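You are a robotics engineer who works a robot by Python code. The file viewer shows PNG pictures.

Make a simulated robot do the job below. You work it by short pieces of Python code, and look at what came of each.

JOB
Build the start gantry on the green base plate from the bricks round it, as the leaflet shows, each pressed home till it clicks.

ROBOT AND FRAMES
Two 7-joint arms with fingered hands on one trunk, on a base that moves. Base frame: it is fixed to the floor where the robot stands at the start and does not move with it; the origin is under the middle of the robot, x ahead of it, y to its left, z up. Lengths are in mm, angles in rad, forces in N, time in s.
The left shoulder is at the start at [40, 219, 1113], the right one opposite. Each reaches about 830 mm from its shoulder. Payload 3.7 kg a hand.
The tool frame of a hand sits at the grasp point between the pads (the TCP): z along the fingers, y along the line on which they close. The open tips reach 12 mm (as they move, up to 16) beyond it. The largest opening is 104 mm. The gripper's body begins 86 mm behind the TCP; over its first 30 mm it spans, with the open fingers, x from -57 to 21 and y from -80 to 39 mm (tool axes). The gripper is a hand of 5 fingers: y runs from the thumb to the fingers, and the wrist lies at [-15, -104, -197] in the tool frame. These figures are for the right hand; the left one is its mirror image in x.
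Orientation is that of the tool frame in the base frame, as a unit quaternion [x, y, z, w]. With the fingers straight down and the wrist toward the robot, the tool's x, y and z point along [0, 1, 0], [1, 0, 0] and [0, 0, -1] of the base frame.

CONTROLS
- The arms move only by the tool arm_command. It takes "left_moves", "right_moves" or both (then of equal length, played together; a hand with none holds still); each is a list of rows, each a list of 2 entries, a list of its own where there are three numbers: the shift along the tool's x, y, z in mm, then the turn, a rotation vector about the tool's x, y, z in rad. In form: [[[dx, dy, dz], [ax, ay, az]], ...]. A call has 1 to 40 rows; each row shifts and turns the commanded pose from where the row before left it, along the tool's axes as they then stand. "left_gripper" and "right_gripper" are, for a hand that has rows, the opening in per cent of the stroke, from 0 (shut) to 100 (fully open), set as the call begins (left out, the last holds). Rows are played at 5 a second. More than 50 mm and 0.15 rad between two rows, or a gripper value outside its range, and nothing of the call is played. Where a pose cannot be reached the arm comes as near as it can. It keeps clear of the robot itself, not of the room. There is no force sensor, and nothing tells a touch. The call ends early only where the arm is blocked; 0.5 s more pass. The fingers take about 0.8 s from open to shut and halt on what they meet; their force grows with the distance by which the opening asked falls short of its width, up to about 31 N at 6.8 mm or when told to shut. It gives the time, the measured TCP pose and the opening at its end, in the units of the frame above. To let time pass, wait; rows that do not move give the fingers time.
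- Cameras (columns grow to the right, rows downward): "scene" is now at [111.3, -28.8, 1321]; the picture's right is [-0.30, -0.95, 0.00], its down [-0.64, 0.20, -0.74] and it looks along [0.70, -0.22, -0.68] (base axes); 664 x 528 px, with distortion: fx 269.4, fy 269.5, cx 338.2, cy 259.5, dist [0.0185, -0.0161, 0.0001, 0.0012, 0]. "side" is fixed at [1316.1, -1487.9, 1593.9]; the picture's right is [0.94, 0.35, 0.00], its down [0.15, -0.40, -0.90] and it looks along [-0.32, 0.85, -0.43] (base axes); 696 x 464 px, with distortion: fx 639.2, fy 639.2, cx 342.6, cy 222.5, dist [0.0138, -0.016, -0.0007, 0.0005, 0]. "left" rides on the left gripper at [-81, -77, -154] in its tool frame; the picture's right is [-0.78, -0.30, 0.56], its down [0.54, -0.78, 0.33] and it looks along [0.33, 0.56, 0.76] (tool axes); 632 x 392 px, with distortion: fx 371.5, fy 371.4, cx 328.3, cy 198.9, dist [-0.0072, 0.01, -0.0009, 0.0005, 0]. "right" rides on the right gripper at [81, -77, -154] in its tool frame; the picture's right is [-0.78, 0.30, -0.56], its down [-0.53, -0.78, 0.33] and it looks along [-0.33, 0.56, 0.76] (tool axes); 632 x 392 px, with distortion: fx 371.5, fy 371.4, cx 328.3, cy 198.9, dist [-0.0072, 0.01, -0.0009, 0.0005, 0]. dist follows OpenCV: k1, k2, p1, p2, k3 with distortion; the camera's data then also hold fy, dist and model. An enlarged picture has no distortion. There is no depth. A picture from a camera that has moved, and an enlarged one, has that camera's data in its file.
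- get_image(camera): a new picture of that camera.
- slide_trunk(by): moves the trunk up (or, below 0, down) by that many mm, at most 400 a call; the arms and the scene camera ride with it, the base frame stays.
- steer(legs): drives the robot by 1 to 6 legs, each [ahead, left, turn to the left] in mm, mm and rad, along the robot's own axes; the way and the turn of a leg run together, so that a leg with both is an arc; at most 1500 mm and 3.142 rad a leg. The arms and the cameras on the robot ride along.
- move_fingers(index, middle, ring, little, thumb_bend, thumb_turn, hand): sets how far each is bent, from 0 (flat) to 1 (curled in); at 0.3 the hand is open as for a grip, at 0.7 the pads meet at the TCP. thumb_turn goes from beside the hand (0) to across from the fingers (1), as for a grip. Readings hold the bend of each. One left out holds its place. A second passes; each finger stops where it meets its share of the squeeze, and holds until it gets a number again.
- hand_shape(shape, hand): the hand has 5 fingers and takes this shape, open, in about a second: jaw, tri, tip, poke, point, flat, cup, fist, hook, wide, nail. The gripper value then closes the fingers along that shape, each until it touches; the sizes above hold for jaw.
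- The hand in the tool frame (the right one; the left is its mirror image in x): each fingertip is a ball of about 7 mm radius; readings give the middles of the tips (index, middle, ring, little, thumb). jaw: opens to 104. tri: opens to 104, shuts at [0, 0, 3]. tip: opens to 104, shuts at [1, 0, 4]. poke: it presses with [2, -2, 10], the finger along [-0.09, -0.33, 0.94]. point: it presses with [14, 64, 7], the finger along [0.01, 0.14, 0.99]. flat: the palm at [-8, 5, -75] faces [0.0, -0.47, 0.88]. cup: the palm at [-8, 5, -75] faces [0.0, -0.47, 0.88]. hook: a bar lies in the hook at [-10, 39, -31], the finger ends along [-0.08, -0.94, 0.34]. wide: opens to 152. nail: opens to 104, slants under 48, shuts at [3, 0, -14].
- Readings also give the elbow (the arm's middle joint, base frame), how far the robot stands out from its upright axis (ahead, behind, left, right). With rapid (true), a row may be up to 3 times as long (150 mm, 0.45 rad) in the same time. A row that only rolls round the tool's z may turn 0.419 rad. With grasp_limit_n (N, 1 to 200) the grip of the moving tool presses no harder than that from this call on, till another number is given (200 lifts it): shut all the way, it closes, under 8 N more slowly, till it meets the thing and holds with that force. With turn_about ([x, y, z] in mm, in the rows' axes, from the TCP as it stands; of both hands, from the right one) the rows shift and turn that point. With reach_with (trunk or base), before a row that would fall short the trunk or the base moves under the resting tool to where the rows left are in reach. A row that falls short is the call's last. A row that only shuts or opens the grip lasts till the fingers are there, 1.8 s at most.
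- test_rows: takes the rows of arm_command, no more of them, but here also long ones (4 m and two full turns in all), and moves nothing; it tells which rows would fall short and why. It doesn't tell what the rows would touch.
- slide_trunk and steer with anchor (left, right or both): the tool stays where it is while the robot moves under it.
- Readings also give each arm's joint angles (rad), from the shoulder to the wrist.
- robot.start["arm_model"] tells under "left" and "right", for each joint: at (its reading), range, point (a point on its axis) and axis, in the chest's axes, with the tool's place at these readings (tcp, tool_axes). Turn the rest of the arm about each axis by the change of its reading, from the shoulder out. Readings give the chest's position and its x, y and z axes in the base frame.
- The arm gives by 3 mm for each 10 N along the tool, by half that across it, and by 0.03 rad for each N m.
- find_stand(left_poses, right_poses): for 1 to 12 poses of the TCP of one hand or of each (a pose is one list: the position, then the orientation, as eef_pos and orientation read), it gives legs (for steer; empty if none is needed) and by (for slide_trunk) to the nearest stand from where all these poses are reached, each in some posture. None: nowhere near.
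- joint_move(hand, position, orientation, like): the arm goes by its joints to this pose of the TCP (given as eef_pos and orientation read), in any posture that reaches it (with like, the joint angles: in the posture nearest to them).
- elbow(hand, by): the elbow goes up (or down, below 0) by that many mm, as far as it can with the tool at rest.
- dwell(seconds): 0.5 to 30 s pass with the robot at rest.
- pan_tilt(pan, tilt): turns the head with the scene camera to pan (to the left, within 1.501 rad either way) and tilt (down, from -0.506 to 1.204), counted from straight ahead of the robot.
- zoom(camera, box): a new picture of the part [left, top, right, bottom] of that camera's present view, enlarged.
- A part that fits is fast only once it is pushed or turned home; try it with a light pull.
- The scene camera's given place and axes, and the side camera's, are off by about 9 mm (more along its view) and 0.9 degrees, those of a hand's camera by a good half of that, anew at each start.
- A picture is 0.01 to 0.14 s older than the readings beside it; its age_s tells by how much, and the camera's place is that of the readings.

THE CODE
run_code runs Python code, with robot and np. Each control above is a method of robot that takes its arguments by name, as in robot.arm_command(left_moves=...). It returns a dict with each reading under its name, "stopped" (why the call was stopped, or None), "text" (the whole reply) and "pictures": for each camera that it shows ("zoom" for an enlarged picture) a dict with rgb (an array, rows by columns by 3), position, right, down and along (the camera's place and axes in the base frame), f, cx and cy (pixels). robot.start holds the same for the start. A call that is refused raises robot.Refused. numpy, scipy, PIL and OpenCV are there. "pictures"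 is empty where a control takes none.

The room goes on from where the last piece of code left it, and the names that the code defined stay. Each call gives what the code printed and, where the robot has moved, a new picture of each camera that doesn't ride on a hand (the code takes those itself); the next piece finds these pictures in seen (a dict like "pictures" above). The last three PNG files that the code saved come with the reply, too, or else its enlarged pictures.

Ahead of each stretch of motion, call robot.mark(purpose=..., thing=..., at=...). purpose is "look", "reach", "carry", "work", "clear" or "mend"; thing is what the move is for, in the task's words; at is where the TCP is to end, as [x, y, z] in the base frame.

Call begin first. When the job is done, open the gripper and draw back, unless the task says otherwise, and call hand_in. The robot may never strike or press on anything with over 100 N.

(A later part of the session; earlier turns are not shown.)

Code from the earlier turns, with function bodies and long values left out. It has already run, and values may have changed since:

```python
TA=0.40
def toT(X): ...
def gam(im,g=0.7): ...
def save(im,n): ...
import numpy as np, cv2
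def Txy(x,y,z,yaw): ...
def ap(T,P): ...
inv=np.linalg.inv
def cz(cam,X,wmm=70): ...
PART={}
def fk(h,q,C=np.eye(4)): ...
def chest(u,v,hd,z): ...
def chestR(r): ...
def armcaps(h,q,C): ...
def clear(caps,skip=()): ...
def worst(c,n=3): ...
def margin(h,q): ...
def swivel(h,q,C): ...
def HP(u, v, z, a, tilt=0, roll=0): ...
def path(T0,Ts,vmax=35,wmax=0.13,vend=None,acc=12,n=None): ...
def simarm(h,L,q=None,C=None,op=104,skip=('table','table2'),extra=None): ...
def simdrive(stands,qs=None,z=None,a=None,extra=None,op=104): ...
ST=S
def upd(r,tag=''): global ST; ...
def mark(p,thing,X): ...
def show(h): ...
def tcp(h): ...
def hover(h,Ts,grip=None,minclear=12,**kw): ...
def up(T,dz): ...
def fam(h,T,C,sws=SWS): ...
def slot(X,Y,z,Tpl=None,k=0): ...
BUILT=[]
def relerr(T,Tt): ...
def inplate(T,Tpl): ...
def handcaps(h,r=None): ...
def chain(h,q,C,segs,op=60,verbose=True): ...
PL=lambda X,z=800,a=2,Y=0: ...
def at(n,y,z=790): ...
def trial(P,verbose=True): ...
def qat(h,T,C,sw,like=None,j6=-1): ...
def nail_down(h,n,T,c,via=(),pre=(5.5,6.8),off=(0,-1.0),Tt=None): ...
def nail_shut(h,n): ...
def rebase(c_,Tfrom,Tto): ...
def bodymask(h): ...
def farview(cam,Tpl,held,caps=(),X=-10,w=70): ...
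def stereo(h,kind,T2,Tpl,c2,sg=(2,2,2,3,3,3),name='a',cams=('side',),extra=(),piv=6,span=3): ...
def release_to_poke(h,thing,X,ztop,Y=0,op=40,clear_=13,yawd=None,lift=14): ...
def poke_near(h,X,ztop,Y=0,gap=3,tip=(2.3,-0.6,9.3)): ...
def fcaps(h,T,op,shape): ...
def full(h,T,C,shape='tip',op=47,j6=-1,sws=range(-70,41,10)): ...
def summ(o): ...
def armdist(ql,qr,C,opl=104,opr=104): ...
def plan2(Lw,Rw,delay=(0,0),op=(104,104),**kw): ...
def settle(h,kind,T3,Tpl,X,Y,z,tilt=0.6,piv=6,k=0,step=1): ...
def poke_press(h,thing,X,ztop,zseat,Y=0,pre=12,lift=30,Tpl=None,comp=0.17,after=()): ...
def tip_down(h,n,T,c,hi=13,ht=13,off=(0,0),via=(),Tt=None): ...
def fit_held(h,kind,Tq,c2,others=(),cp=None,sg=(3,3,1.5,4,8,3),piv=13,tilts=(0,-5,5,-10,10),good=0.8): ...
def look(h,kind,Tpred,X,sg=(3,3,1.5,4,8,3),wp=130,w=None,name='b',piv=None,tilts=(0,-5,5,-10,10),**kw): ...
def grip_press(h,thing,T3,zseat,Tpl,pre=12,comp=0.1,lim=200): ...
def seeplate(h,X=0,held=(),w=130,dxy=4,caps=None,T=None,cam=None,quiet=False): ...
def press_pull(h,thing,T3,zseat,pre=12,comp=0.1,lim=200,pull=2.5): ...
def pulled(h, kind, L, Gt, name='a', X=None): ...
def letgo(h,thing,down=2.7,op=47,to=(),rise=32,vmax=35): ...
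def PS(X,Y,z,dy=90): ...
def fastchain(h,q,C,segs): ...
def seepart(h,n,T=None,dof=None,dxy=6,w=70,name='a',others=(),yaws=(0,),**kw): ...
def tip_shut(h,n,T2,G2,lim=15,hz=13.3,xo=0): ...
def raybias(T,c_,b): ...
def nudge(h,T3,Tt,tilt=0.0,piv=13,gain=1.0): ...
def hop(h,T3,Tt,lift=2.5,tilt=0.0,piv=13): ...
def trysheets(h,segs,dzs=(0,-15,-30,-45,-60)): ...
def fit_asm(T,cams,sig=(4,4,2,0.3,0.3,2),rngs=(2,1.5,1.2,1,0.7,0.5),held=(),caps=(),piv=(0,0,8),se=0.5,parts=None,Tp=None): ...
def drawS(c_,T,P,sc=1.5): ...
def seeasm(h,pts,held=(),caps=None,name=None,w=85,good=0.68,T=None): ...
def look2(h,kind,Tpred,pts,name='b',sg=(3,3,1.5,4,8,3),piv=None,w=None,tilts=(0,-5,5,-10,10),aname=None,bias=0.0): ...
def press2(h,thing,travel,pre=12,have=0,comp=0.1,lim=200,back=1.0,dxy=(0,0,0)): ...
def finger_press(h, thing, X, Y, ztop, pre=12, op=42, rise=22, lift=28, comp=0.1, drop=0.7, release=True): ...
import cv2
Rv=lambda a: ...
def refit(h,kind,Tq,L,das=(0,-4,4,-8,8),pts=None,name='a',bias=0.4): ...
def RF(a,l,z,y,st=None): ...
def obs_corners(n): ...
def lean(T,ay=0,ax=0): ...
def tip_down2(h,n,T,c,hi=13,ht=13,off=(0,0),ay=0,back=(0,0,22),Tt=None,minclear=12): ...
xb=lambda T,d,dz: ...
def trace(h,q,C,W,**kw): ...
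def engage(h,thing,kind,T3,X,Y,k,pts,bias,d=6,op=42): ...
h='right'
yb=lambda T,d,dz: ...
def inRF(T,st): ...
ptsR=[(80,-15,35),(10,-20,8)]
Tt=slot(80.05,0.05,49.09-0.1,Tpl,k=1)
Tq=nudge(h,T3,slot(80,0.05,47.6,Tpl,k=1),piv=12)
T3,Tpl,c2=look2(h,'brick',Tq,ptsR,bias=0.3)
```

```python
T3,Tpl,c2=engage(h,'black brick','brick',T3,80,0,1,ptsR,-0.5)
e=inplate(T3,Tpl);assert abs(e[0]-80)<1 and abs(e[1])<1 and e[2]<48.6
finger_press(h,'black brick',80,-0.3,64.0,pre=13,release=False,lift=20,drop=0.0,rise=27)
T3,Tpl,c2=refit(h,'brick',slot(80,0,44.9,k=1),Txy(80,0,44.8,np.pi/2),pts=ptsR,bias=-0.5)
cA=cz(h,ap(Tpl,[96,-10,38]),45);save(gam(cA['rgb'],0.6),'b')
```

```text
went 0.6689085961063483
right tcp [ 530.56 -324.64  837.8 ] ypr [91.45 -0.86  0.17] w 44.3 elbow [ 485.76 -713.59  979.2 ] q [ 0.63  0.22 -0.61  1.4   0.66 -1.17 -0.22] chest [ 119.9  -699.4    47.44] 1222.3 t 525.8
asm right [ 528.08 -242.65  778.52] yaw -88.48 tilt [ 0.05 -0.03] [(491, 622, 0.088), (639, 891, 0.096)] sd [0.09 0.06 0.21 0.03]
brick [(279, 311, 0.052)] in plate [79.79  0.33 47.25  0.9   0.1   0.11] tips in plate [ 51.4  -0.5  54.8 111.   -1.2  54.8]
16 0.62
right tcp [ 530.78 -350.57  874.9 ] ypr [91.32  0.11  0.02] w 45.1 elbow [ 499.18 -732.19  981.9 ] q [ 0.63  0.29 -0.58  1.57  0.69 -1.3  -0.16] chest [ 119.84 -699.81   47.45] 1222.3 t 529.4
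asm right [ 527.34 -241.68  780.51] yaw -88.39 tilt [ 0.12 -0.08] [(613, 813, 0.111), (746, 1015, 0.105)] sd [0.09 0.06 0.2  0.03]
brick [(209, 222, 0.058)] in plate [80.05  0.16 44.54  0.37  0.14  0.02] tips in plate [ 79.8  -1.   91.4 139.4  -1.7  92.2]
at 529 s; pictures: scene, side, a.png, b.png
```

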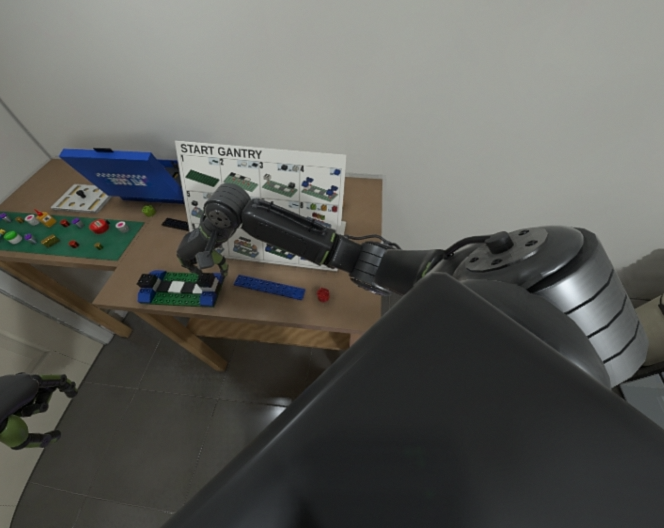

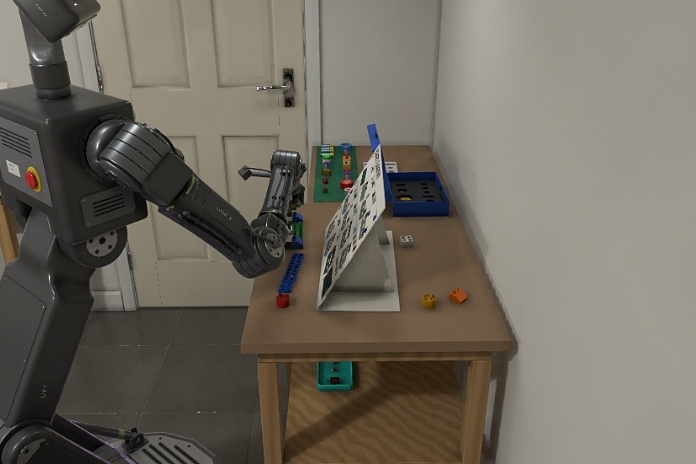

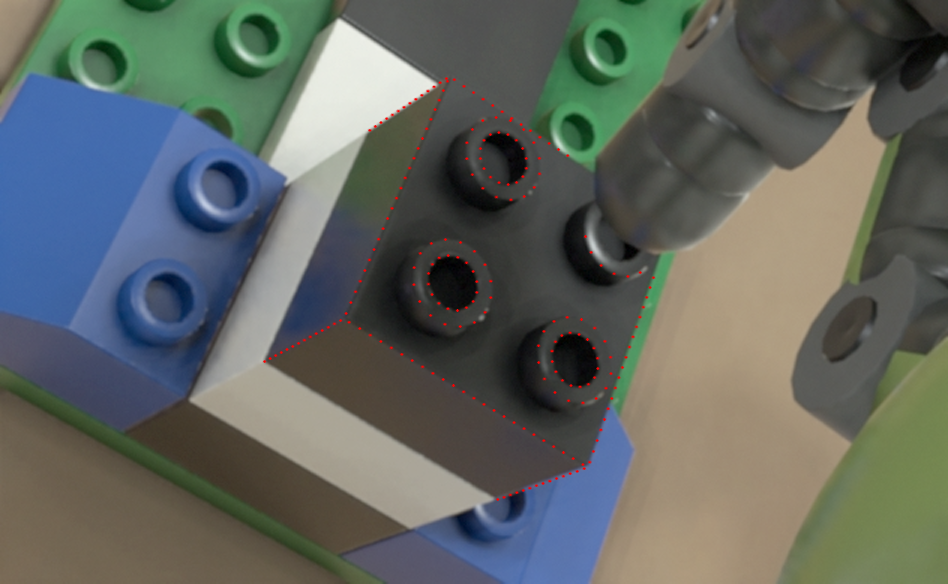

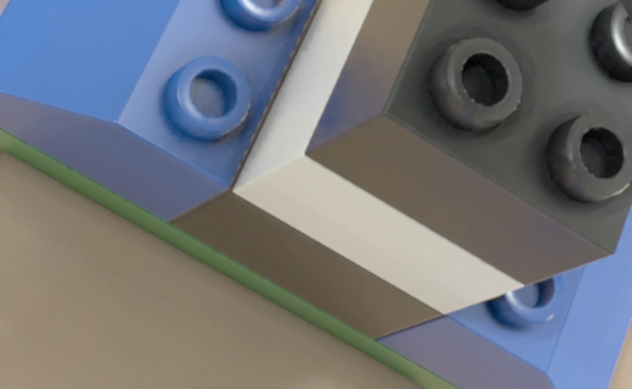

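```python
BUILT.append(('K2',Txy(80,0,44.8,np.pi/2)))
C=chestR(ST);q0=np.array(ST['right_joint angles']);ql=np.array(ST['left_joint angles'])
Tw=lean(at('W3',90,797),0);Hw=up(Tw,30);Hw[:3,3]+=-Hw[:3,1]*10-Hw[:3,0]*22
for S_ in ((545,-1068,120),(530,-1068,125),(560,-1068,117)):
  C2=chest(S_[0],S_[1],np.radians(S_[2]),1221);print(S_,fam(h,Tw,C2)['d'])
  for arr in (HP(890,-640,868,100),HP(885,-620,868,110)):
    Ttr=inRF(arr,S_);print('  travel',toT(Ttr[:3,3]),np.degrees(np.arctan2(Ttr[1,1],Ttr[0,1])-TA))
    W=[HP(550,-480,878,95),HP(562,-640,868,98),HP(600,-800,862,85),HP(650,-920,862,55),Ttr]
    qe=chain(h,q0,C,[('out',W)],op=44)
    print('   ',simdrive([(300,-1060,95),S_],qs={'right':qe,'left':ql},op=44)[1])
    chain(h,qe,C2,[('in',[HP(915,-530,848,98),Hw]),('dn',[Tw])],op=44)
```

```text
(545, -1068, 120) 580.143003990545
  travel [ 631.36 -901.26  868.04] 27.449003269008006
out      22 [-0.97  0.5   0.93  2.17  0.95 -0.98  0.04] err 0.1 mg 0.14 sw -18 [(42, 'leaf', 'fing', 9), (100, 'supR', 'palm', 6)]
    [(1, 'wall', 'r_elb', 2.0), (75, 'leaf', 'r_cam', 2.0), (75, 'legFR', 'base', 2.0), (76, 'table', 'r_fing', 2.0), (89, 'tabS', 'knee', 0.96)]
in       11 [ 0.39  0.96 -0.05  0.87  0.98 -0.85 -0.15] err 0.1 mg 0.2 sw -34 [(-10, 'wall', 'elb', 3), (25, 'leaf', 'cam', 10)]
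dn       3 [ 0.47  0.88 -0.1   0.77  0.93 -0.79 -0.17] err 0.0 mg 0.74 sw -38 [(20, 'leaf', 'cam', 2), (47, 'supL', 'fing', 2)]
  travel [ 648.94 -890.49  868.01] 37.44900786729067
out      21 [-0.97  0.61  0.92  2.08  1.11 -0.95 -0.15] err 0.1 mg 0.15 sw -16 [(41, 'leaf', 'fing', 9), (100, 'supR', 'palm', 7)]
    [(-13, 'wall', 'r_elb', 2.0), (75, 'leaf', 'r_cam', 2.0), (75, 'legFR', 'base', 2.0), (76, 'table', 'r_fing', 2.0), (83, 'supR', 'r_fing', 1.92)]
in       11 [ 0.39  0.96 -0.05  0.87  0.98 -0.85 -0.15] err 0.1 mg 0.21 sw -34 [(-13, 'wall', 'elb', 0), (25, 'leaf', 'cam', 10)]
dn       3 [ 0.47  0.88 -0.1   0.77  0.93 -0.79 -0.17] err 0.0 mg 0.74 sw -37 [(20, 'leaf', 'cam', 2), (47, 'supL', 'fing', 2)]
(530, -1068, 125) 576.8966253602309
  travel [ 615.15 -959.75  868.16] 22.449003517415317
out      23 [-1.05  0.39  1.05  2.13  1.05 -0.94 -0.08] err 0.1 mg 0.1 sw -16 [(41, 'leaf', 'fing', 9), (100, 'supR', 'palm', 7)]
    [(32, 'wall', 'r_elb', 2.0), (75, 'leaf', 'r_cam', 2.0), (76, 'table', 'r_fing', 2.0), (78, 'legFR', 'base', 2.0), (89, 'tabS', 'knee', 0.96)]
in       11 [ 0.15  1.04  0.13  0.89  1.09 -0.82 -0.18] err 0.0 mg 0.12 sw -28 [(16, 'wall', 'elb', 3), (25, 'leaf', 'cam', 10)]
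dn       3 [ 0.26  0.96  0.05  0.81  1.03 -0.77 -0.2 ] err 0.0 mg 0.77 sw -32 [(20, 'leaf', 'cam', 2), (47, 'supL', 'fing', 2)]
  travel [ 633.6  -950.55  868.13] 32.44900473380183
out      22 [-1.05  0.49  1.04  2.04  1.21 -0.94 -0.28] err 0.1 mg 0.11 sw -15 [(42, 'leaf', 'fing', 9), (100, 'supR', 'palm', 7)]
    [(18, 'wall', 'r_elb', 2.0), (75, 'leaf', 'r_cam', 2.0), (76, 'table', 'r_fing', 2.0), (78, 'legFR', 'base', 2.0), (83, 'supR', 'r_fing', 2.0)]
in       11 [ 0.15  1.04  0.13  0.89  1.09 -0.82 -0.18] err 0.0 mg 0.13 sw -28 [(15, 'wall', 'elb', 3), (25, 'leaf', 'cam', 10)]
dn       3 [ 0.26  0.97  0.05  0.81  1.03 -0.77 -0.2 ] err 0.0 mg 0.77 sw -32 [(20, 'leaf', 'cam', 2), (47, 'supL', 'fing', 2)]
(560, -1068, 117) 581.9397411892132
  travel [ 635.93 -860.15  867.96] 30.449003943990974
out      22 [-0.91  0.57  0.84  2.2   0.86 -1.01  0.13] err 0.1 mg 0.15 sw -20 [(41, 'leaf', 'fing', 9), (100, 'supR', 'palm', 7)]
    [(-21, 'wall', 'r_elb', 2.0), (75, 'leaf', 'r_cam', 2.0), (75, 'legFR', 'base', 2.0), (76, 'table', 'r_fing', 2.0), (89, 'tabS', 'knee', 0.96)]
in       11 [ 0.51  0.88 -0.12  0.87  0.89 -0.87 -0.12] err 0.1 mg 0.27 sw -39 [(-29, 'wall', 'elb', 2), (25, 'leaf', 'cam', 10)]
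dn       3 [ 0.57  0.8  -0.16  0.75  0.85 -0.8  -0.14] err 0.0 mg 0.72 sw -42 [(20, 'leaf', 'cam', 2), (47, 'supL', 'fing', 2)]
  travel [ 652.92 -848.47  867.93] 40.4490105107837
out      21 [-0.91  0.68  0.82  2.11  1.03 -0.96 -0.05] err 0.1 mg 0.15 sw -17 [(41, 'leaf', 'fing', 9), (100, 'supR', 'palm', 7)]
    [(-36, 'wall', 'r_elb', 2.0), (75, 'leaf', 'r_cam', 2.0), (75, 'legFR', 'base', 2.0), (76, 'table', 'r_fing', 2.0), (77, 'supR', 'r_fing', 1.79)]
in       11 [ 0.51  0.89 -0.13  0.87  0.9  -0.87 -0.12] err 0.1 mg 0.27 sw -38 [(-35, 'wall', 'elb', 0), (25, 'leaf', 'cam', 10)]
dn       3 [ 0.57  0.81 -0.17  0.75  0.85 -0.8  -0.14] err 0.0 mg 0.72 sw -41 [(20, 'leaf', 'cam', 2), (47, 'supL', 'fing', 2)]
at 529 s; pictures: none, as the robot has not moved
```

```python
for S_ in ((545,-1068,120),(530,-1068,125),(520,-1068,125)):
  C2=chest(S_[0],S_[1],np.radians(S_[2]),1221);print(S_,fam(h,Tw,C2)['d'])
  for arr in (HP(885,-630,868,104),):
    Ttr=inRF(arr,S_)
    for sw in (-35,-50,-60):
        qe=qat(h,Ttr,C,sw);print('  sw',sw,qe.round(2),round(margin(h,qe),2),'elbow z',fk(h,qe,C)[1][3][2].round(),simdrive([(300,-1060,95),S_],qs={'right':qe,'left':ql},op=44)[1][:3])
        for nm,Ts_ in [('in',[HP(915,-530,848,98),Hw]),('dn',[Tw])]:
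            sa=simarm(h,path(fk(h,qe,C2)[0],Ts_,vmax=40),q=qe,C=C2,op=44);qe=sa['q'];print('     ',nm,sa['margin'],sa['sw'],sa['worst'])
        print('      fore',worst(clear([c_ for c_ in armcaps(h,qe,C2) if c_[0] not in('cam','palm')]),2))
```

```text
(545, -1068, 120) 580.143003990545
  sw -35 [-0.74  0.4   0.97  2.14  0.95 -1.19 -0.19] 0.37 elbow z 1005.0 [(39, 'wall', 'r_elb', 2.0), (72, 'leaf', 'r_cam', 2.0), (75, 'legFR', 'base', 2.0)]
      in 0.41 -52 [(25, 'leaf', 'cam', 10), (31, 'wall', 'elb', 3), (73, 'supL', 'fing', 10)]
      dn 0.74 -54 [(20, 'leaf', 'cam', 2), (47, 'supL', 'fing', 2), (83, 'wall', 'wr', 0)]
      fore [(32, 'leaf', 'elb'), (86, 'supR', 'fore')]
  sw -50 [-0.54  0.29  1.05  2.14  0.89 -1.38 -0.34] 0.37 elbow z 961.0 [(57, 'wall', 'r_wr', 2.0), (72, 'leaf', 'r_cam', 2.0), (75, 'legFR', 'base', 2.0)]
      in 0.41 -66 [(25, 'leaf', 'cam', 10), (36, 'wall', 'wr', 4), (73, 'supL', 'fing', 10)]
      dn 0.74 -68 [(15, 'leaf', 'elb', 2), (47, 'supL', 'fing', 2), (70, 'supR', 'fore', 2)]
      fore [(15, 'leaf', 'elb'), (70, 'supR', 'fore')]
  sw -60 [-0.4   0.22  1.11  2.14  0.83 -1.5  -0.44] 0.37 elbow z 939.0 [(57, 'wall', 'r_wr', 2.0), (72, 'leaf', 'r_cam', 2.0), (75, 'legFR', 'base', 2.0)]
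      in 0.41 -75 [(17, 'leaf', 'elb', 10), (37, 'wall', 'wr', 4), (73, 'supL', 'fing', 10)]
      dn 0.74 -77 [(4, 'leaf', 'elb', 2), (47, 'supL', 'fing', 2), (59, 'supR', 'fore', 2)]
      fore [(4, 'leaf', 'elb'), (59, 'supR', 'fore')]
(530, -1068, 125) 576.8966253602309
  sw -35 [-0.78  0.3   1.13  2.1   1.03 -1.2  -0.31] 0.37 elbow z 1006.0 [(57, 'wall', 'r_wr', 2.0), (72, 'leaf', 'r_cam', 2.0), (76, 'table', 'r_fing', 2.0)]
      in 0.39 -49 [(25, 'leaf', 'cam', 10), (36, 'wall', 'wr', 4), (73, 'supL', 'fing', 10)]
      dn 0.77 -51 [(20, 'leaf', 'cam', 2), (47, 'supL', 'fing', 2), (80, 'supR', 'fore', 2)]
      fore [(24, 'leaf', 'elb'), (80, 'supR', 'fore')]
  sw -50 [-0.57  0.22  1.22  2.1   0.95 -1.4  -0.44] 0.42 elbow z 963.0 [(57, 'wall', 'r_wr', 2.0), (72, 'leaf', 'r_cam', 2.0), (76, 'table', 'r_fing', 2.0)]
      in 0.45 -64 [(21, 'leaf', 'elb', 10), (37, 'wall', 'wr', 4), (73, 'supL', 'fing', 10)]
      dn 0.77 -66 [(7, 'leaf', 'elb', 2), (47, 'supL', 'fing', 2), (63, 'supR', 'fore', 2)]
      fore [(7, 'leaf', 'elb'), (63, 'supR', 'fore')]
  sw -60 [-0.43  0.17  1.29  2.1   0.89 -1.53 -0.53] 0.42 elbow z 940.0 [(58, 'wall', 'r_wr', 2.0), (72, 'leaf', 'r_cam', 2.0), (76, 'table', 'r_fing', 2.0)]
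      in 0.45 -74 [(6, 'leaf', 'elb', 10), (37, 'wall', 'wr', 4), (72, 'supR', 'fore', 10)]
      dn 0.77 -76 [(-5, 'leaf', 'elb', 2), (47, 'supL', 'fing', 2), (50, 'supR', 'fore', 2)]
      fore [(-5, 'leaf', 'elb'), (50, 'supR', 'fore')]
(520, -1068, 125) 580.4593119714161
  sw -35 [-0.78  0.31  1.15  2.07  1.06 -1.21 -0.34] 0.37 elbow z 1007.0 [(57, 'wall', 'r_wr', 2.0), (72, 'leaf', 'r_cam', 2.0), (76, 'table', 'r_fing', 2.0)]
      in 0.39 -49 [(25, 'leaf', 'cam', 10), (36, 'wall', 'wr', 4), (73, 'supL', 'fing', 10)]
      dn 0.74 -51 [(16, 'leaf', 'elb', 2), (47, 'supL', 'fing', 2), (77, 'supR', 'fore', 2)]
      fore [(16, 'leaf', 'elb'), (77, 'supR', 'fore')]
  sw -50 [-0.57  0.23  1.24  2.07  0.97 -1.4  -0.46] 0.44 elbow z 964.0 [(57, 'wall', 'r_wr', 2.0), (72, 'leaf', 'r_cam', 2.0), (76, 'table', 'r_fing', 2.0)]
      in 0.48 -64 [(14, 'leaf', 'elb', 10), (37, 'wall', 'wr', 4), (73, 'supL', 'fing', 10)]
      dn 0.74 -66 [(0, 'leaf', 'elb', 2), (47, 'supL', 'fing', 2), (60, 'supR', 'fore', 2)]
      fore [(0, 'leaf', 'elb'), (60, 'supR', 'fore')]
  sw -60 [-0.43  0.19  1.31  2.07  0.9  -1.53 -0.56] 0.44 elbow z 941.0 [(58, 'wall', 'r_wr', 2.0), (72, 'leaf', 'r_cam', 2.0), (76, 'table', 'r_fing', 2.0)]
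      in 0.48 -74 [(0, 'leaf', 'elb', 10), (37, 'wall', 'wr', 4), (70, 'supR', 'fore', 10)]
      dn 0.74 -76 [(-11, 'leaf', 'elb', 2), (47, 'supL', 'fing', 2), (48, 'supR', 'fore', 2)]
      fore [(-11, 'leaf', 'elb'), (48, 'supR', 'fore')]
at 529 s; pictures: none, as the robot has not moved
```

```python
S_W3=(540,-1068,122)
Ttr=inRF(HP(885,-630,868,102),S_W3)
W=[HP(550,-480,878,95),HP(562,-640,868,98),HP(598,-800,862,85),HP(630,-900,862,55),Ttr]
mark('reach','white brick',Tw[:3,3])
hover(h,W,vmax=44,wmax=0.14,minclear=25)
C=chestR(ST);q=np.array(ST['right_joint angles']);sw=swivel(h,q,C);qn=qat(h,fk(h,q,C)[0],C,-33);dz=fk(h,qn,C)[1][3][2]-fk(h,q,C)[1][3][2];print('sw',sw,'dz',dz)
if dz<-15: upd(robot.elbow(hand=h,by=float(round(dz))),'elbow');show(h)
legs,w=simdrive([(310,-1065,97),S_W3],op=44);print(legs,w)
```

```text
sim 21 {'q': array([-0.98,  0.49,  0.97,  2.14,  1.  , -0.97, -0.02]), 'err': np.float64(0.1), 'margin': np.float64(0.13), 'sw': -18, 'worst': [(44, 'leaf', 'fing', 8), (100, 'supR', 'palm', 6), (114, 'legFR', 'fing', 8)]}
right tcp [ 633.98 -917.18  865.5 ] ypr [27.2   0.25  0.03] w 44.9 elbow [  270.96 -1058.58  1016.4 ] q [-0.81  0.38  1.01  2.14  0.96 -1.15 -0.15] chest [ 119.82 -702.95   47.44] 1221.8 t 534.5
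sw -31.427781524265473 dz -5.229505595933119
[[-295.81121097887217, -300.96168350161247, 0.865048997662866], [-80.23850061644377, -217.5276115614698, 0.43633231299858233]] [(43, 'wall', 'r_elb', 2.0), (69, 'leaf', 'r_cam', 2.0), (75, 'table', 'r_fing', 2.0), (76, 'legFR', 'base', 2.0), (90, 'supR', 'r_fing', 2.0)]
at 535 s; pictures: scene, side
```

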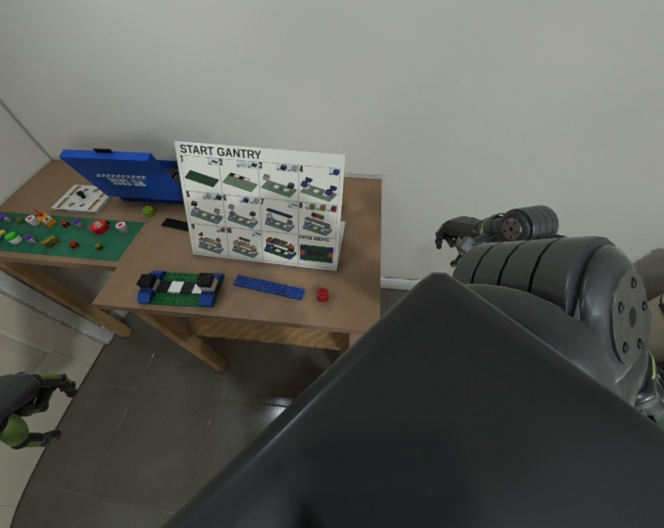

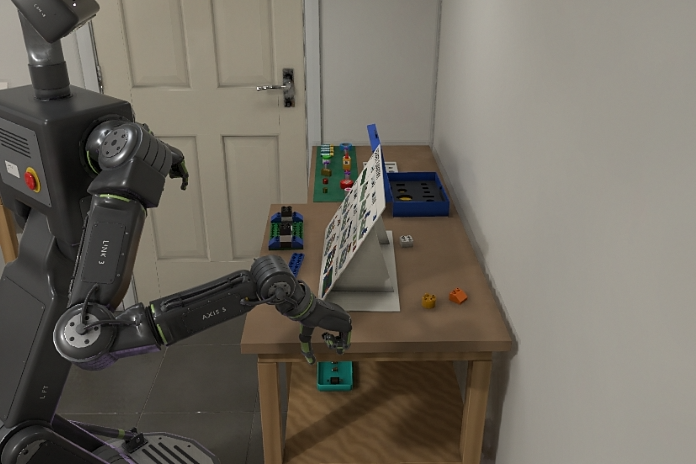

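```python
s_=cz('side',ap(PART['G'][1],[60,0,25]),70);save(gam(cv2.resize(s_['rgb'],None,fx=1.6,fy=1.6,interpolation=cv2.INTER_CUBIC),0.6),'b')
upd(robot.steer(legs=[[float(x) for x in legs[0]]]),'steer');show(h)
legs,w=simdrive([S_W3],op=44);print(legs,w);assert w[0][0]>35
upd(robot.steer(legs=[[float(x) for x in legs[0]]]),'steer');show(h)
C=chestR(ST);qe=np.array(ST['right_joint angles']);print(fam(h,Tw,C)['d'])
for nm,Ts_ in [('in',[HP(912,-530,848,98),Hw]),('dn',[Tw])]:
    sa=simarm(h,path(fk(h,qe,C)[0],Ts_,vmax=40),q=qe,C=C,op=44);qe=sa['q'];print('     ',nm,sa['margin'],sa['sw'],sa['worst'])
print('      fore',worst(clear([c_ for c_ in armcaps(h,qe,C) if c_[0] not in('cam','palm')]),2))
```

```text
right tcp [ 809.01 -811.61  865.2 ] ypr [77.07  0.33  0.14] w 44.9 elbow [  678.58 -1180.44  1012.4 ] q [-0.8   0.39  1.01  2.15  0.96 -1.15 -0.14] chest [  313.29 -1066.05    97.18] 1220.7 t 537.0
[[-78.43984528048348, -214.61726897413757, 0.43336800750762716]] [(42, 'wall', 'r_elb', 1.0), (67, 'leaf', 'r_cam', 1.0), (74, 'table', 'r_fing', 0.42), (76, 'legFR', 'base', 1.0), (88, 'supR', 'r_fing', 1.0)]
right tcp [ 877.13 -616.32  863.7 ] ypr [102.83   0.33   0.11] w 44.9 elbow [  925.01 -1003.32  1014.8 ] q [-0.81  0.38  1.01  2.14  0.96 -1.15 -0.15] chest [  543.1  -1062.79   123.05] 1222.1 t 539.3
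571.3256262939645
      in 0.37 -45 [(25, 'leaf', 'cam', 10), (31, 'wall', 'elb', 4), (73, 'supL', 'fing', 10)]
      dn 0.82 -48 [(20, 'leaf', 'cam', 2), (47, 'supL', 'fing', 2), (83, 'wall', 'wr', 0)]
      fore [(42, 'leaf', 'elb'), (90, 'supL', 'wr')]
at 539 s; pictures: scene, side, b.png
```

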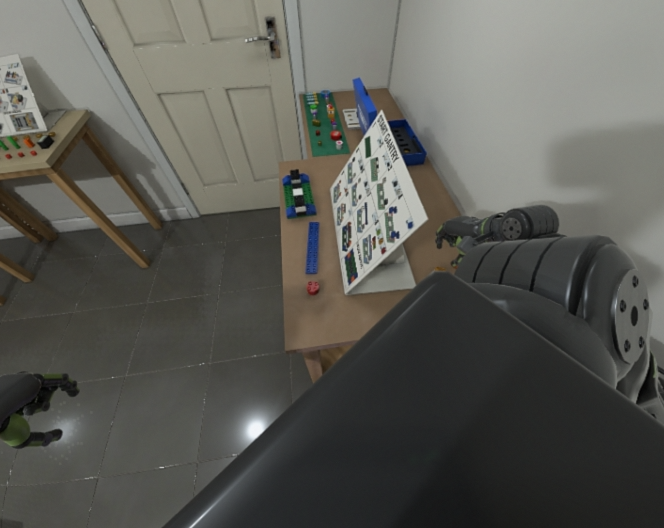

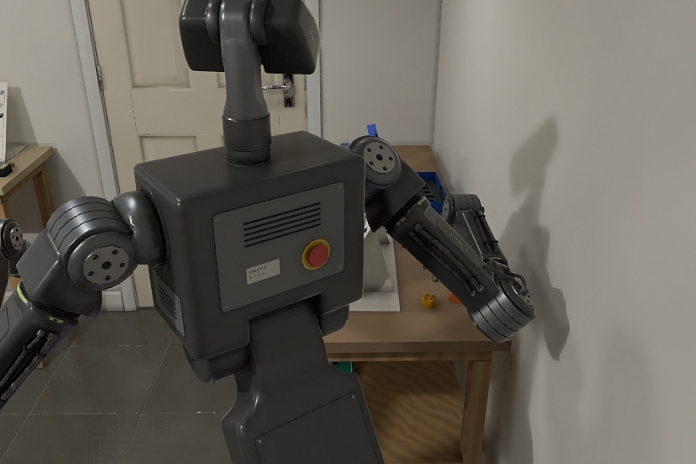

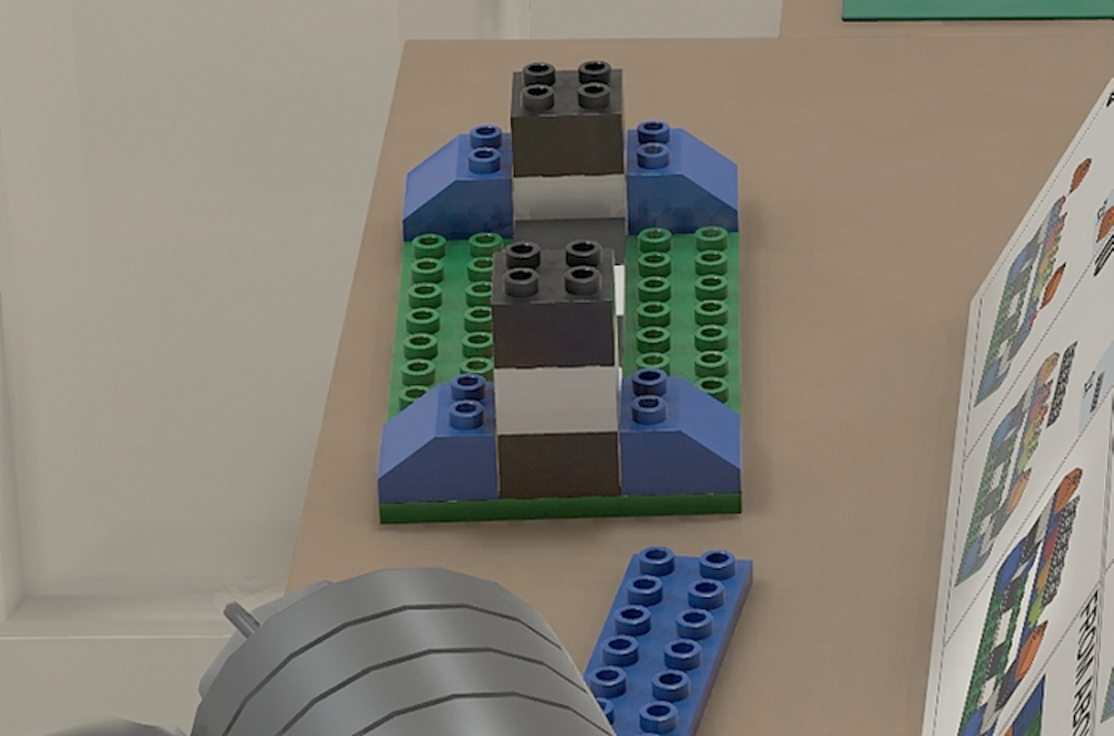

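```python
hover(h,[HP(897,-530,846,98),Hw],grip=44,vmax=36,minclear=22)
T,c,G=seepart(h,'W3',name='a')
r=robot.get_image(camera='right');save(gam(r['pictures']['right']['rgb'],0.7),'b')
```

```text
sim 11 {'q': array([ 0.24,  0.89,  0.29,  0.95,  0.84, -0.94, -0.22]), 'err': np.float64(0.1), 'margin': np.float64(0.38), 'sw': -46, 'worst': [(25, 'leaf', 'cam', 10), (36, 'wall', 'elb', 3), (67, 'supR', 'cam', 4)]}
right tcp [ 886.73 -326.81  827.7 ] ypr [96.15 -0.05 -0.25] w 46.3 elbow [ 880.9  -723.99 1036.5 ] q [ 0.21  0.89  0.32  0.98  0.84 -0.95 -0.21] chest [  541.8  -1059.2    123.06] 1221.2 t 542.4
W3 right [ 862.   -320.69  778.91] yaw 6.05 [(305, 314, 0.039)] tips in part [ 22.13  21.44  45.21  22.6  -39.46  45.76]
at 542 s; pictures: scene, side, a.png, b.png
```

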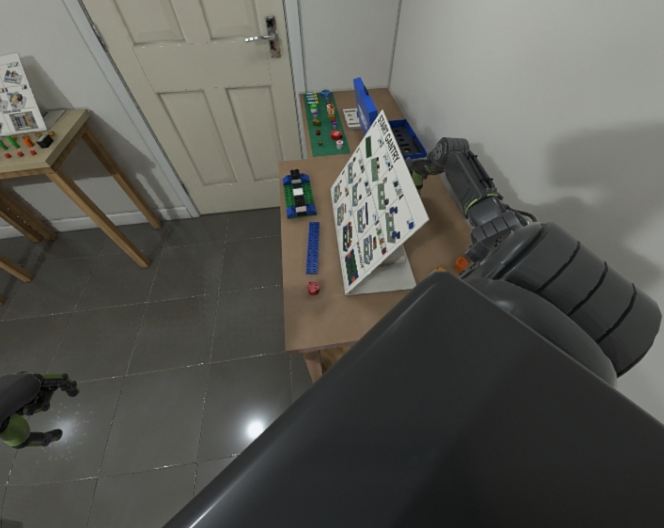

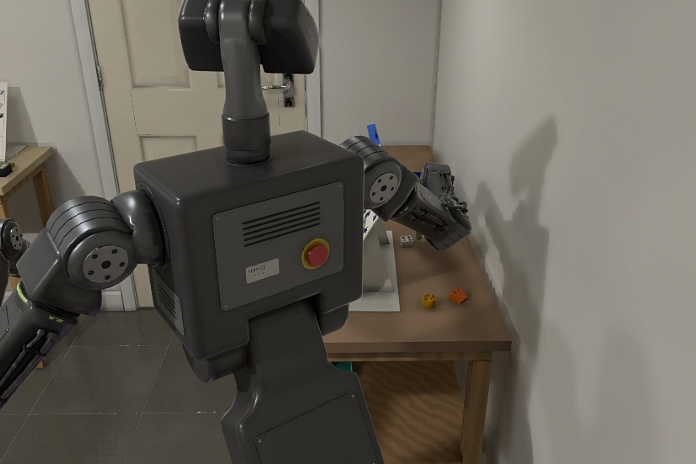

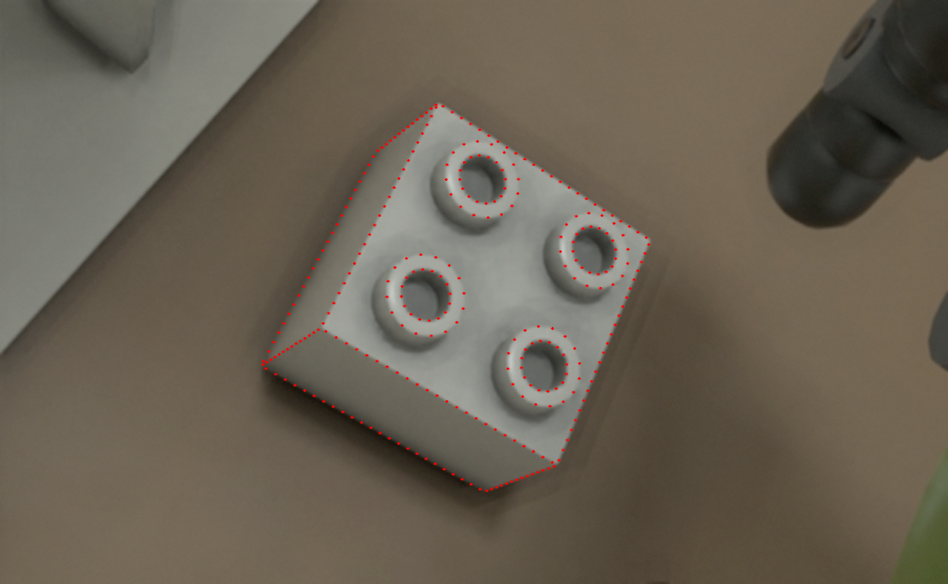

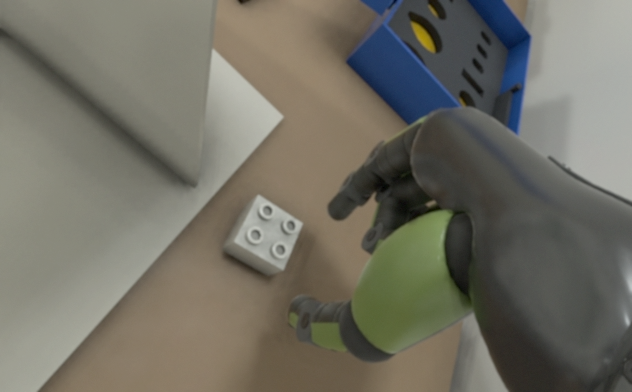

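```python
T2,c2,G2=tip_down2(h,'W3',T,c,hi=12.3,ht=11.8,back=(-14,0,18),minclear=15)
f=ap(inv(G2),np.array(ST[h+'_fingertips'])[[0,4]]);m=f.mean(0)
assert abs(m[0])<4 and abs(m[1])<4
T3,c3,Gp=tip_shut(h,'W3',T2,G2,lim=15,hz=11.8,xo=0)
Gs=inv(tcp(h))@T3;print(np.array(ST['right_fingertips'])[[0,4]])
T0=tcp(h);C=chestR(ST);q0=np.array(ST['right_joint angles'])
Wo=[xb(T0,-5,10),xb(T0,-24,32),HP(895,-520,850,98),HP(882,-625,868,102)];qe=chain(h,q0,C,[('out',Wo)],op=35)
Th=slot(-80,0,44.8+13,k=1)@inv(Gs);print(toT(Th[:3,3]),np.degrees(np.arctan2(Th[1,1],Th[0,1])-TA))
for st in [(130,-400,15),(130,-480,25),(120,-330,10)]:
    Cx=chest(st[0],st[1],np.radians(st[2]),1222);Te=fk(h,qe,Cx)[0];print(st,simdrive([(290,-1060,92),st],qs={'right':qe,'left':ql},op=44)[1][:3],simdrive([(290,-1060,92),(120,-720,45),st],qs={'right':qe,'left':ql},op=44)[1][:3],toT(Te[:3,3]),toT(fk('left',ql,Cx)[0][:3,3]))
    qf=chain(h,qe,Cx,[('in',[HP(540,-650,885,60),HP(545,-450,900,90),HP(535,-300,900,92),up(Th,25),Th])],op=35);print('   arms',armdist(ql,qf,Cx,44,35))
```

```text
5 {'q': array([ 0.26,  0.82,  0.27,  0.92,  0.79, -0.85, -0.21]), 'err': np.float64(0.0), 'margin': np.float64(0.88), 'sw': -48, 'worst': [(23, 'leaf', 'cam', 4), (47, 'supL', 'fing', 4), (79, 'wall', 'wr', 0)]}
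right tcp [ 863.93 -320.64  795.2 ] ypr [95.79 -1.42 -0.01] w 46.3 elbow [ 862.26 -721.1  1020.4 ] q [ 0.26  0.82  0.27  0.92  0.79 -0.85 -0.21] chest [  541.67 -1059.25   123.05] 1221.2 t 544.1
W3 right [ 862.9  -320.93  779.3 ] yaw 6.08 [(264, 295, 0.053)] tips in part [ -0.81  30.84  14.36  -0.66 -30.06  13.18]
corr [ 0.73 -0.39 -1.97] w 29.2
W3 right [ 862.07 -321.37  779.6 ] yaw 6.59 [(235, 260, 0.051)] tips in part [  0.01  18.71  10.38   0.1  -21.91  10.43]
[[  1.4  18.5   4.3]
 [  0.9 -22.1   3.1]]
out      12 [-0.87  0.38  1.02  2.16  0.98 -1.1  -0.12] err 0.1 mg 0.28 sw -27 [(24, 'leaf', 'cam', 0), (27, 'wall', 'elb', 7)]
[ 526.41 -161.44  852.29] 91.03878887060998
(130, -400, 15) [(35, 'wall', 'r_elb', 0.0), (62, 'leaf', 'r_cam', 0.0), (68, 'legFR', 'base', 0.0)] [(35, 'wall', 'r_elb', 0.0), (62, 'leaf', 'r_cam', 0.0), (68, 'legFR', 'base', 0.0)] [ 438.03 -858.34  869.59] [455.56 -73.32 936.9 ]
in       25 [ 0.7   0.01 -0.91  1.4   0.83 -1.21 -0.41] err 0.1 mg 0.27 sw -57 [(64, 'leaf', 'fing', 10), (102, 'supR', 'fing', 11)]
   arms 41
(130, -480, 25) [(35, 'wall', 'r_elb', 0.0), (62, 'leaf', 'r_cam', 0.0), (68, 'legFR', 'base', 0.0)] [(35, 'wall', 'r_elb', 0.0), (62, 'leaf', 'r_cam', 0.0), (68, 'legFR', 'base', 0.0)] [ 512.94 -877.89  869.59] [ 393.88 -101.75  936.9 ]
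in       23 [ 0.74 -0.03 -0.84  1.26  0.74 -1.16 -0.34] err 0.1 mg 0.24 sw -59 [(68, 'leaf', 'fing', 8), (103, 'legFL', 'fing', 22)]
   arms 71
(120, -330, 10) [(35, 'wall', 'r_elb', 0.0), (62, 'leaf', 'r_cam', 0.0), (68, 'legFR', 'base', 0.0)] [(35, 'wall', 'r_elb', 0.0), (62, 'leaf', 'r_cam', 0.0), (68, 'legFR', 'base', 0.0)] [ 386.91 -813.44  869.59] [472.79 -32.94 936.9 ]
in       26 [ 0.67  0.11 -0.9   1.5   0.91 -1.25 -0.5 ] err 0.1 mg 0.28 sw -54 [(64, 'leaf', 'fing', 11), (102, 'supR', 'fing', 12)]
   arms 65
at 545 s; pictures: scene, side, a.png
```

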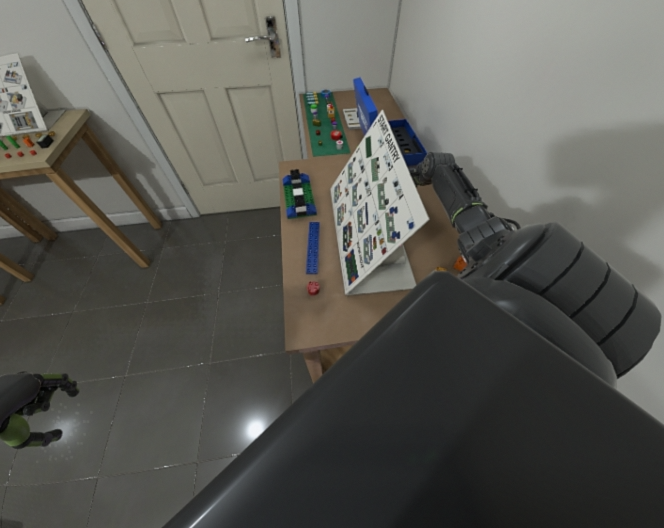

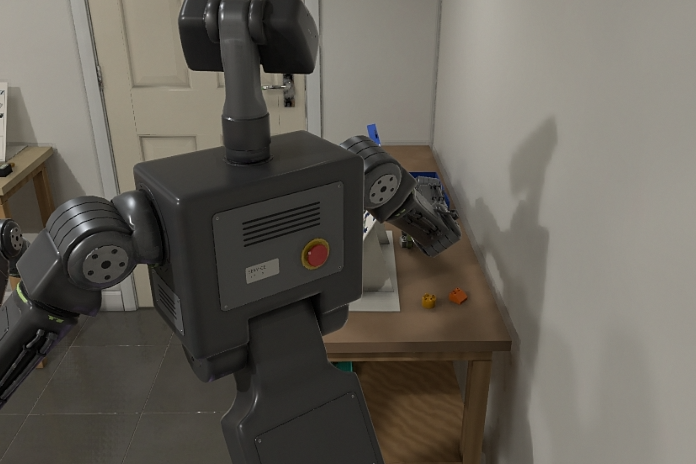

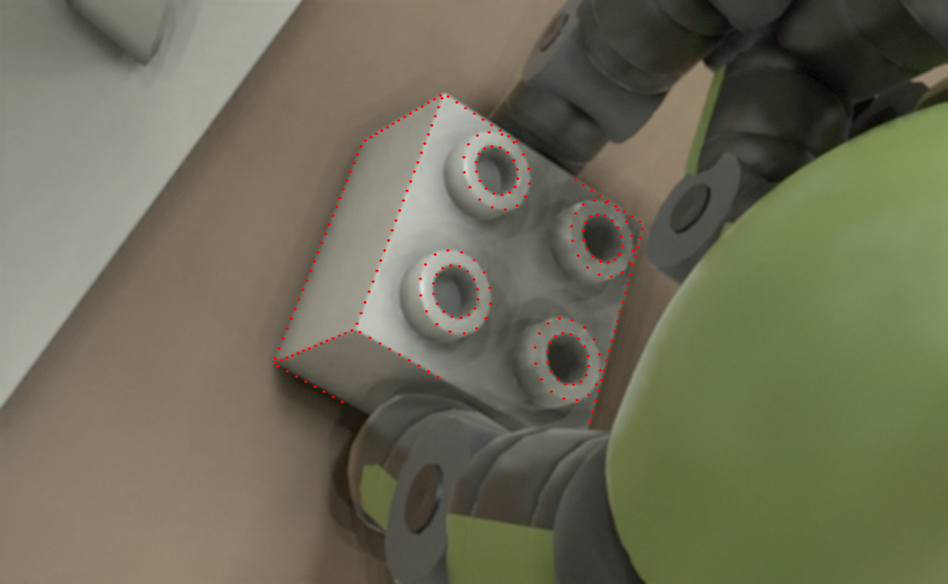

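```python
mark('carry','white brick',up(Th,-13)[:3,3])
Wo=[xb(T0,-5,10),xb(T0,-24,32),HP(888,-500,848,98),HP(875,-610,868,102)]
hover(h,Wo,vmax=36,acc=9,minclear=20)
S_P=(115,-290,10)
legs,w=simdrive([(290,-1062,92),(110,-720,45),S_P],op=44);print(legs,w)
legs2,w2=simdrive([(280,-1060,90),S_P],op=44);print(legs2,w2)
```

```text
sim 13 {'q': array([-0.84,  0.42,  0.99,  2.14,  0.95, -1.11, -0.08]), 'err': np.float64(0.1), 'margin': np.float64(0.32), 'sw': -29, 'worst': [(24, 'leaf', 'cam', 0), (27, 'wall', 'elb', 8), (54, 'supL', 'fing', 0)]}
right tcp [ 875.38 -609.18  867.6 ] ypr [101.89   0.07  -0.22] w 27.4 elbow [ 928.39 -998.66 1021.6 ] q [-0.81  0.41  0.99  2.14  0.94 -1.13 -0.09] chest [  540.92 -1061.54   123.05] 1222.2 t 549.1
[[76.02027207857729, 242.36904070410066, -0.5417297886899757], [259.4458587012136, 301.1925190312586, -0.8203047484373349], [206.177726812711, 385.06511276633165, -0.6108652381980153]] [(37, 'wall', 'r_elb', 0.0), (48, 'leaf', 'r_cam', 0.0), (70, 'legFR', 'base', 0.0), (76, 'table', 'r_fing', 0.0), (77, 'tabS', 'knee', 1.0)]
[[76.72368968844019, 253.20233181098956, -0.5766363737298623], [525.4490105161685, 674.841568431638, -1.3962634015954636]] [(37, 'wall', 'r_elb', 0.0), (48, 'leaf', 'r_cam', 0.0), (70, 'legFR', 'base', 0.0), (74, 'tabS', 'knee', 1.0), (76, 'table', 'r_fing', 0.0)]
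at 549 s; pictures: scene, side
```

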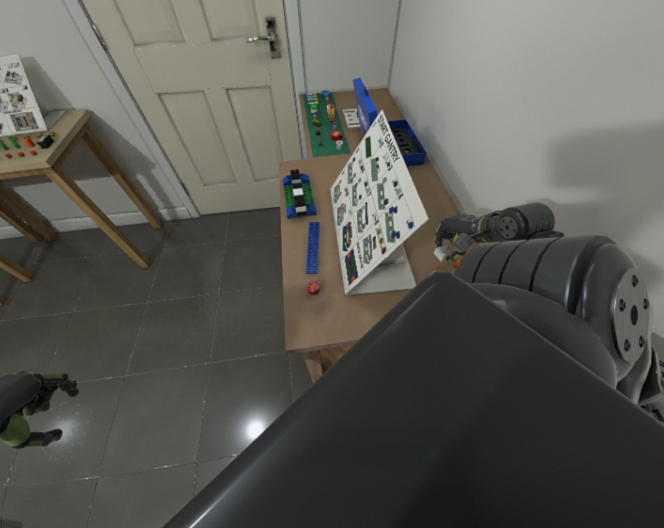

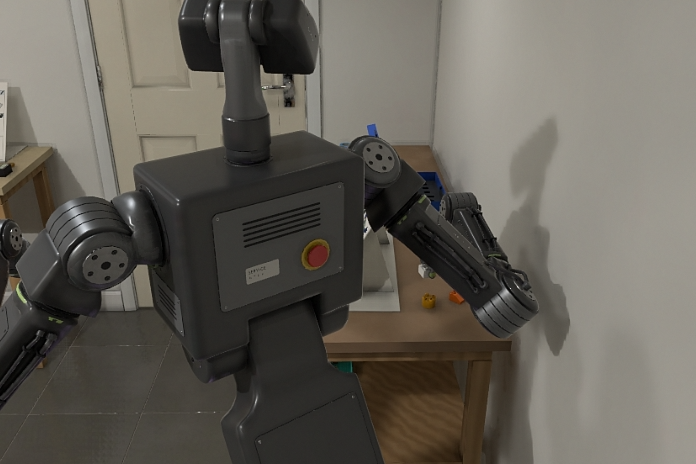

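```python
upd(robot.steer(legs=[[float(x) for x in l] for l in legs2]),'steer');show(h);show('left')
Tq=tcp(h)@Gs;cp=handcaps(h);c2=cz(h,ap(Tq,[0,0,10]),65);Ts,st=fit_held(h,'brick',Tq,c2,[],cp,(3,3,1.5,4,8,3),12,(0,-5,5,-10,10));print(st,relerr(Ts,Tq))
assert st[0][0]>0.6*st[0][1]
Gs=inv(tcp(h))@raybias(Ts,c2,0.4);Th=slot(-80,0,44.8+13,k=1)@inv(Gs)
W=[HP(500,-640,885,45),HP(535,-450,898,85),HP(532,-300,898,92),up(Th,25),Th]
C=chestR(ST);qf=chain(h,np.array(ST['right_joint angles']),C,[('in',W)],op=35);print('arms',armdist(np.array(ST['left_joint angles']),qf,C,44,35))
```

```text
right tcp [ 401.56 -760.73  867.  ] ypr [-9.02 -0.07 -0.09] w 27.1 elbow [  19.94 -674.94 1020.5 ] q [-0.81  0.41  0.99  2.14  0.94 -1.13 -0.09] chest [  98.64 -288.49   12.13] 1221.8 t 555.5
left tcp [442.76  20.82 934.1 ] ypr [-25.84   0.     0.  ] w 43.1 elbow [109.77 153.58 993.7 ] q [ 0.18  0.72 -0.1   2.19  0.96 -1.48 -0.1 ] chest [  98.64 -288.49   12.13] 1221.8 t 555.5
[(241, 262, 0.047)] [-1.12  0.52  0.34  0.45  0.85 -0.11]
in       24 [ 0.64  0.24 -0.82  1.57  0.96 -1.27 -0.55] err 0.1 mg 0.34 sw -52 [(92, 'leaf', 'fing', 11), (103, 'legFL', 'fing', 23)]
arms 123
at 555 s; pictures: scene, side, 2362_zoom.png
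```

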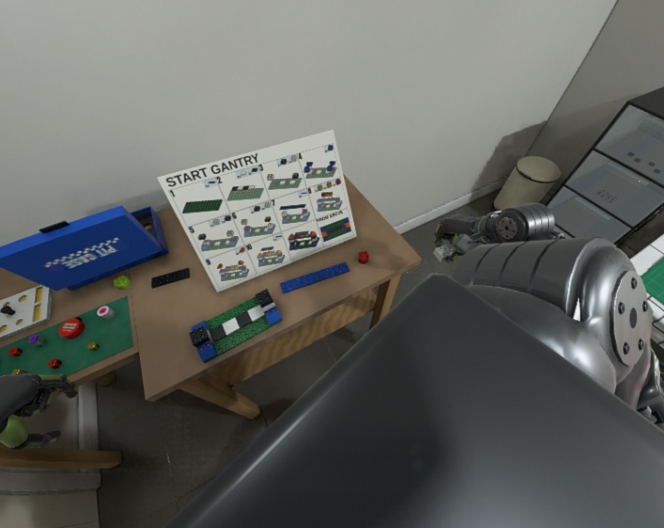

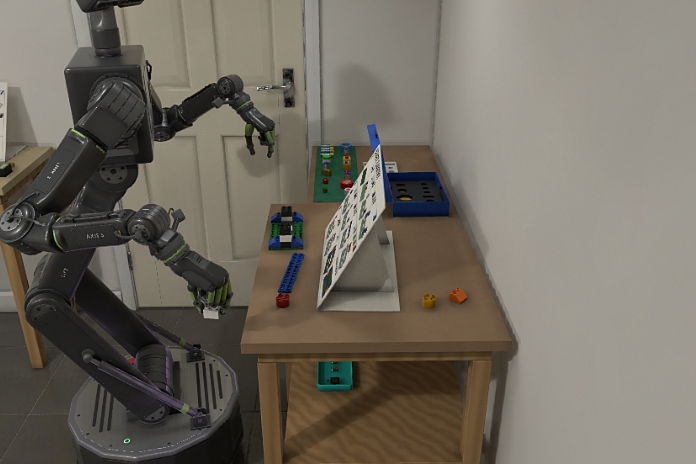

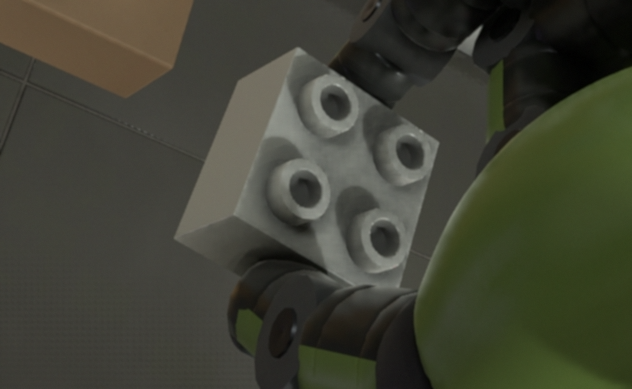

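```python
hover(h,W,vmax=44,wmax=0.14,acc=10,minclear=25)
ptsL2=[(-75,-15,35),(0,-20,8)]
T2,Tpl,c2=look2(h,'brick',tcp(h)@Gs,ptsL2,aname='a',bias=0.4)
```

```text
sim 23 {'q': array([ 0.65,  0.24, -0.82,  1.57,  0.97, -1.27, -0.55]), 'err': np.float64(0.1), 'margin': np.float64(0.34), 'sw': -52, 'worst': [(92, 'leaf', 'fing', 11), (99, 'legFL', 'fing', 22), (113, 'legFR', 'fing', 2)]}
right tcp [ 529.48 -160.02  850.8 ] ypr [91.1  -0.94 -0.55] w 27.1 elbow [ 386.94 -506.68  978.2 ] q [ 0.63  0.23 -0.8   1.58  0.95 -1.29 -0.56] chest [ 100.   -285.8    12.13] 1222.9 t 561.2
asm right [ 529.   -241.73  780.02] yaw -88.37 tilt [-0.06 -0.01] [(467, 613, 0.101), (569, 857, 0.101)] sd [0.08 0.05 0.17 0.06]
brick [(233, 260, 0.059)] in plate [-82.24   0.93  58.13  -0.97  -0.83   0.19] tips in plate [-101.     2.    69.3  -60.2    2.1   68.7]
at 561 s; pictures: scene, side, a.png, b.png
```

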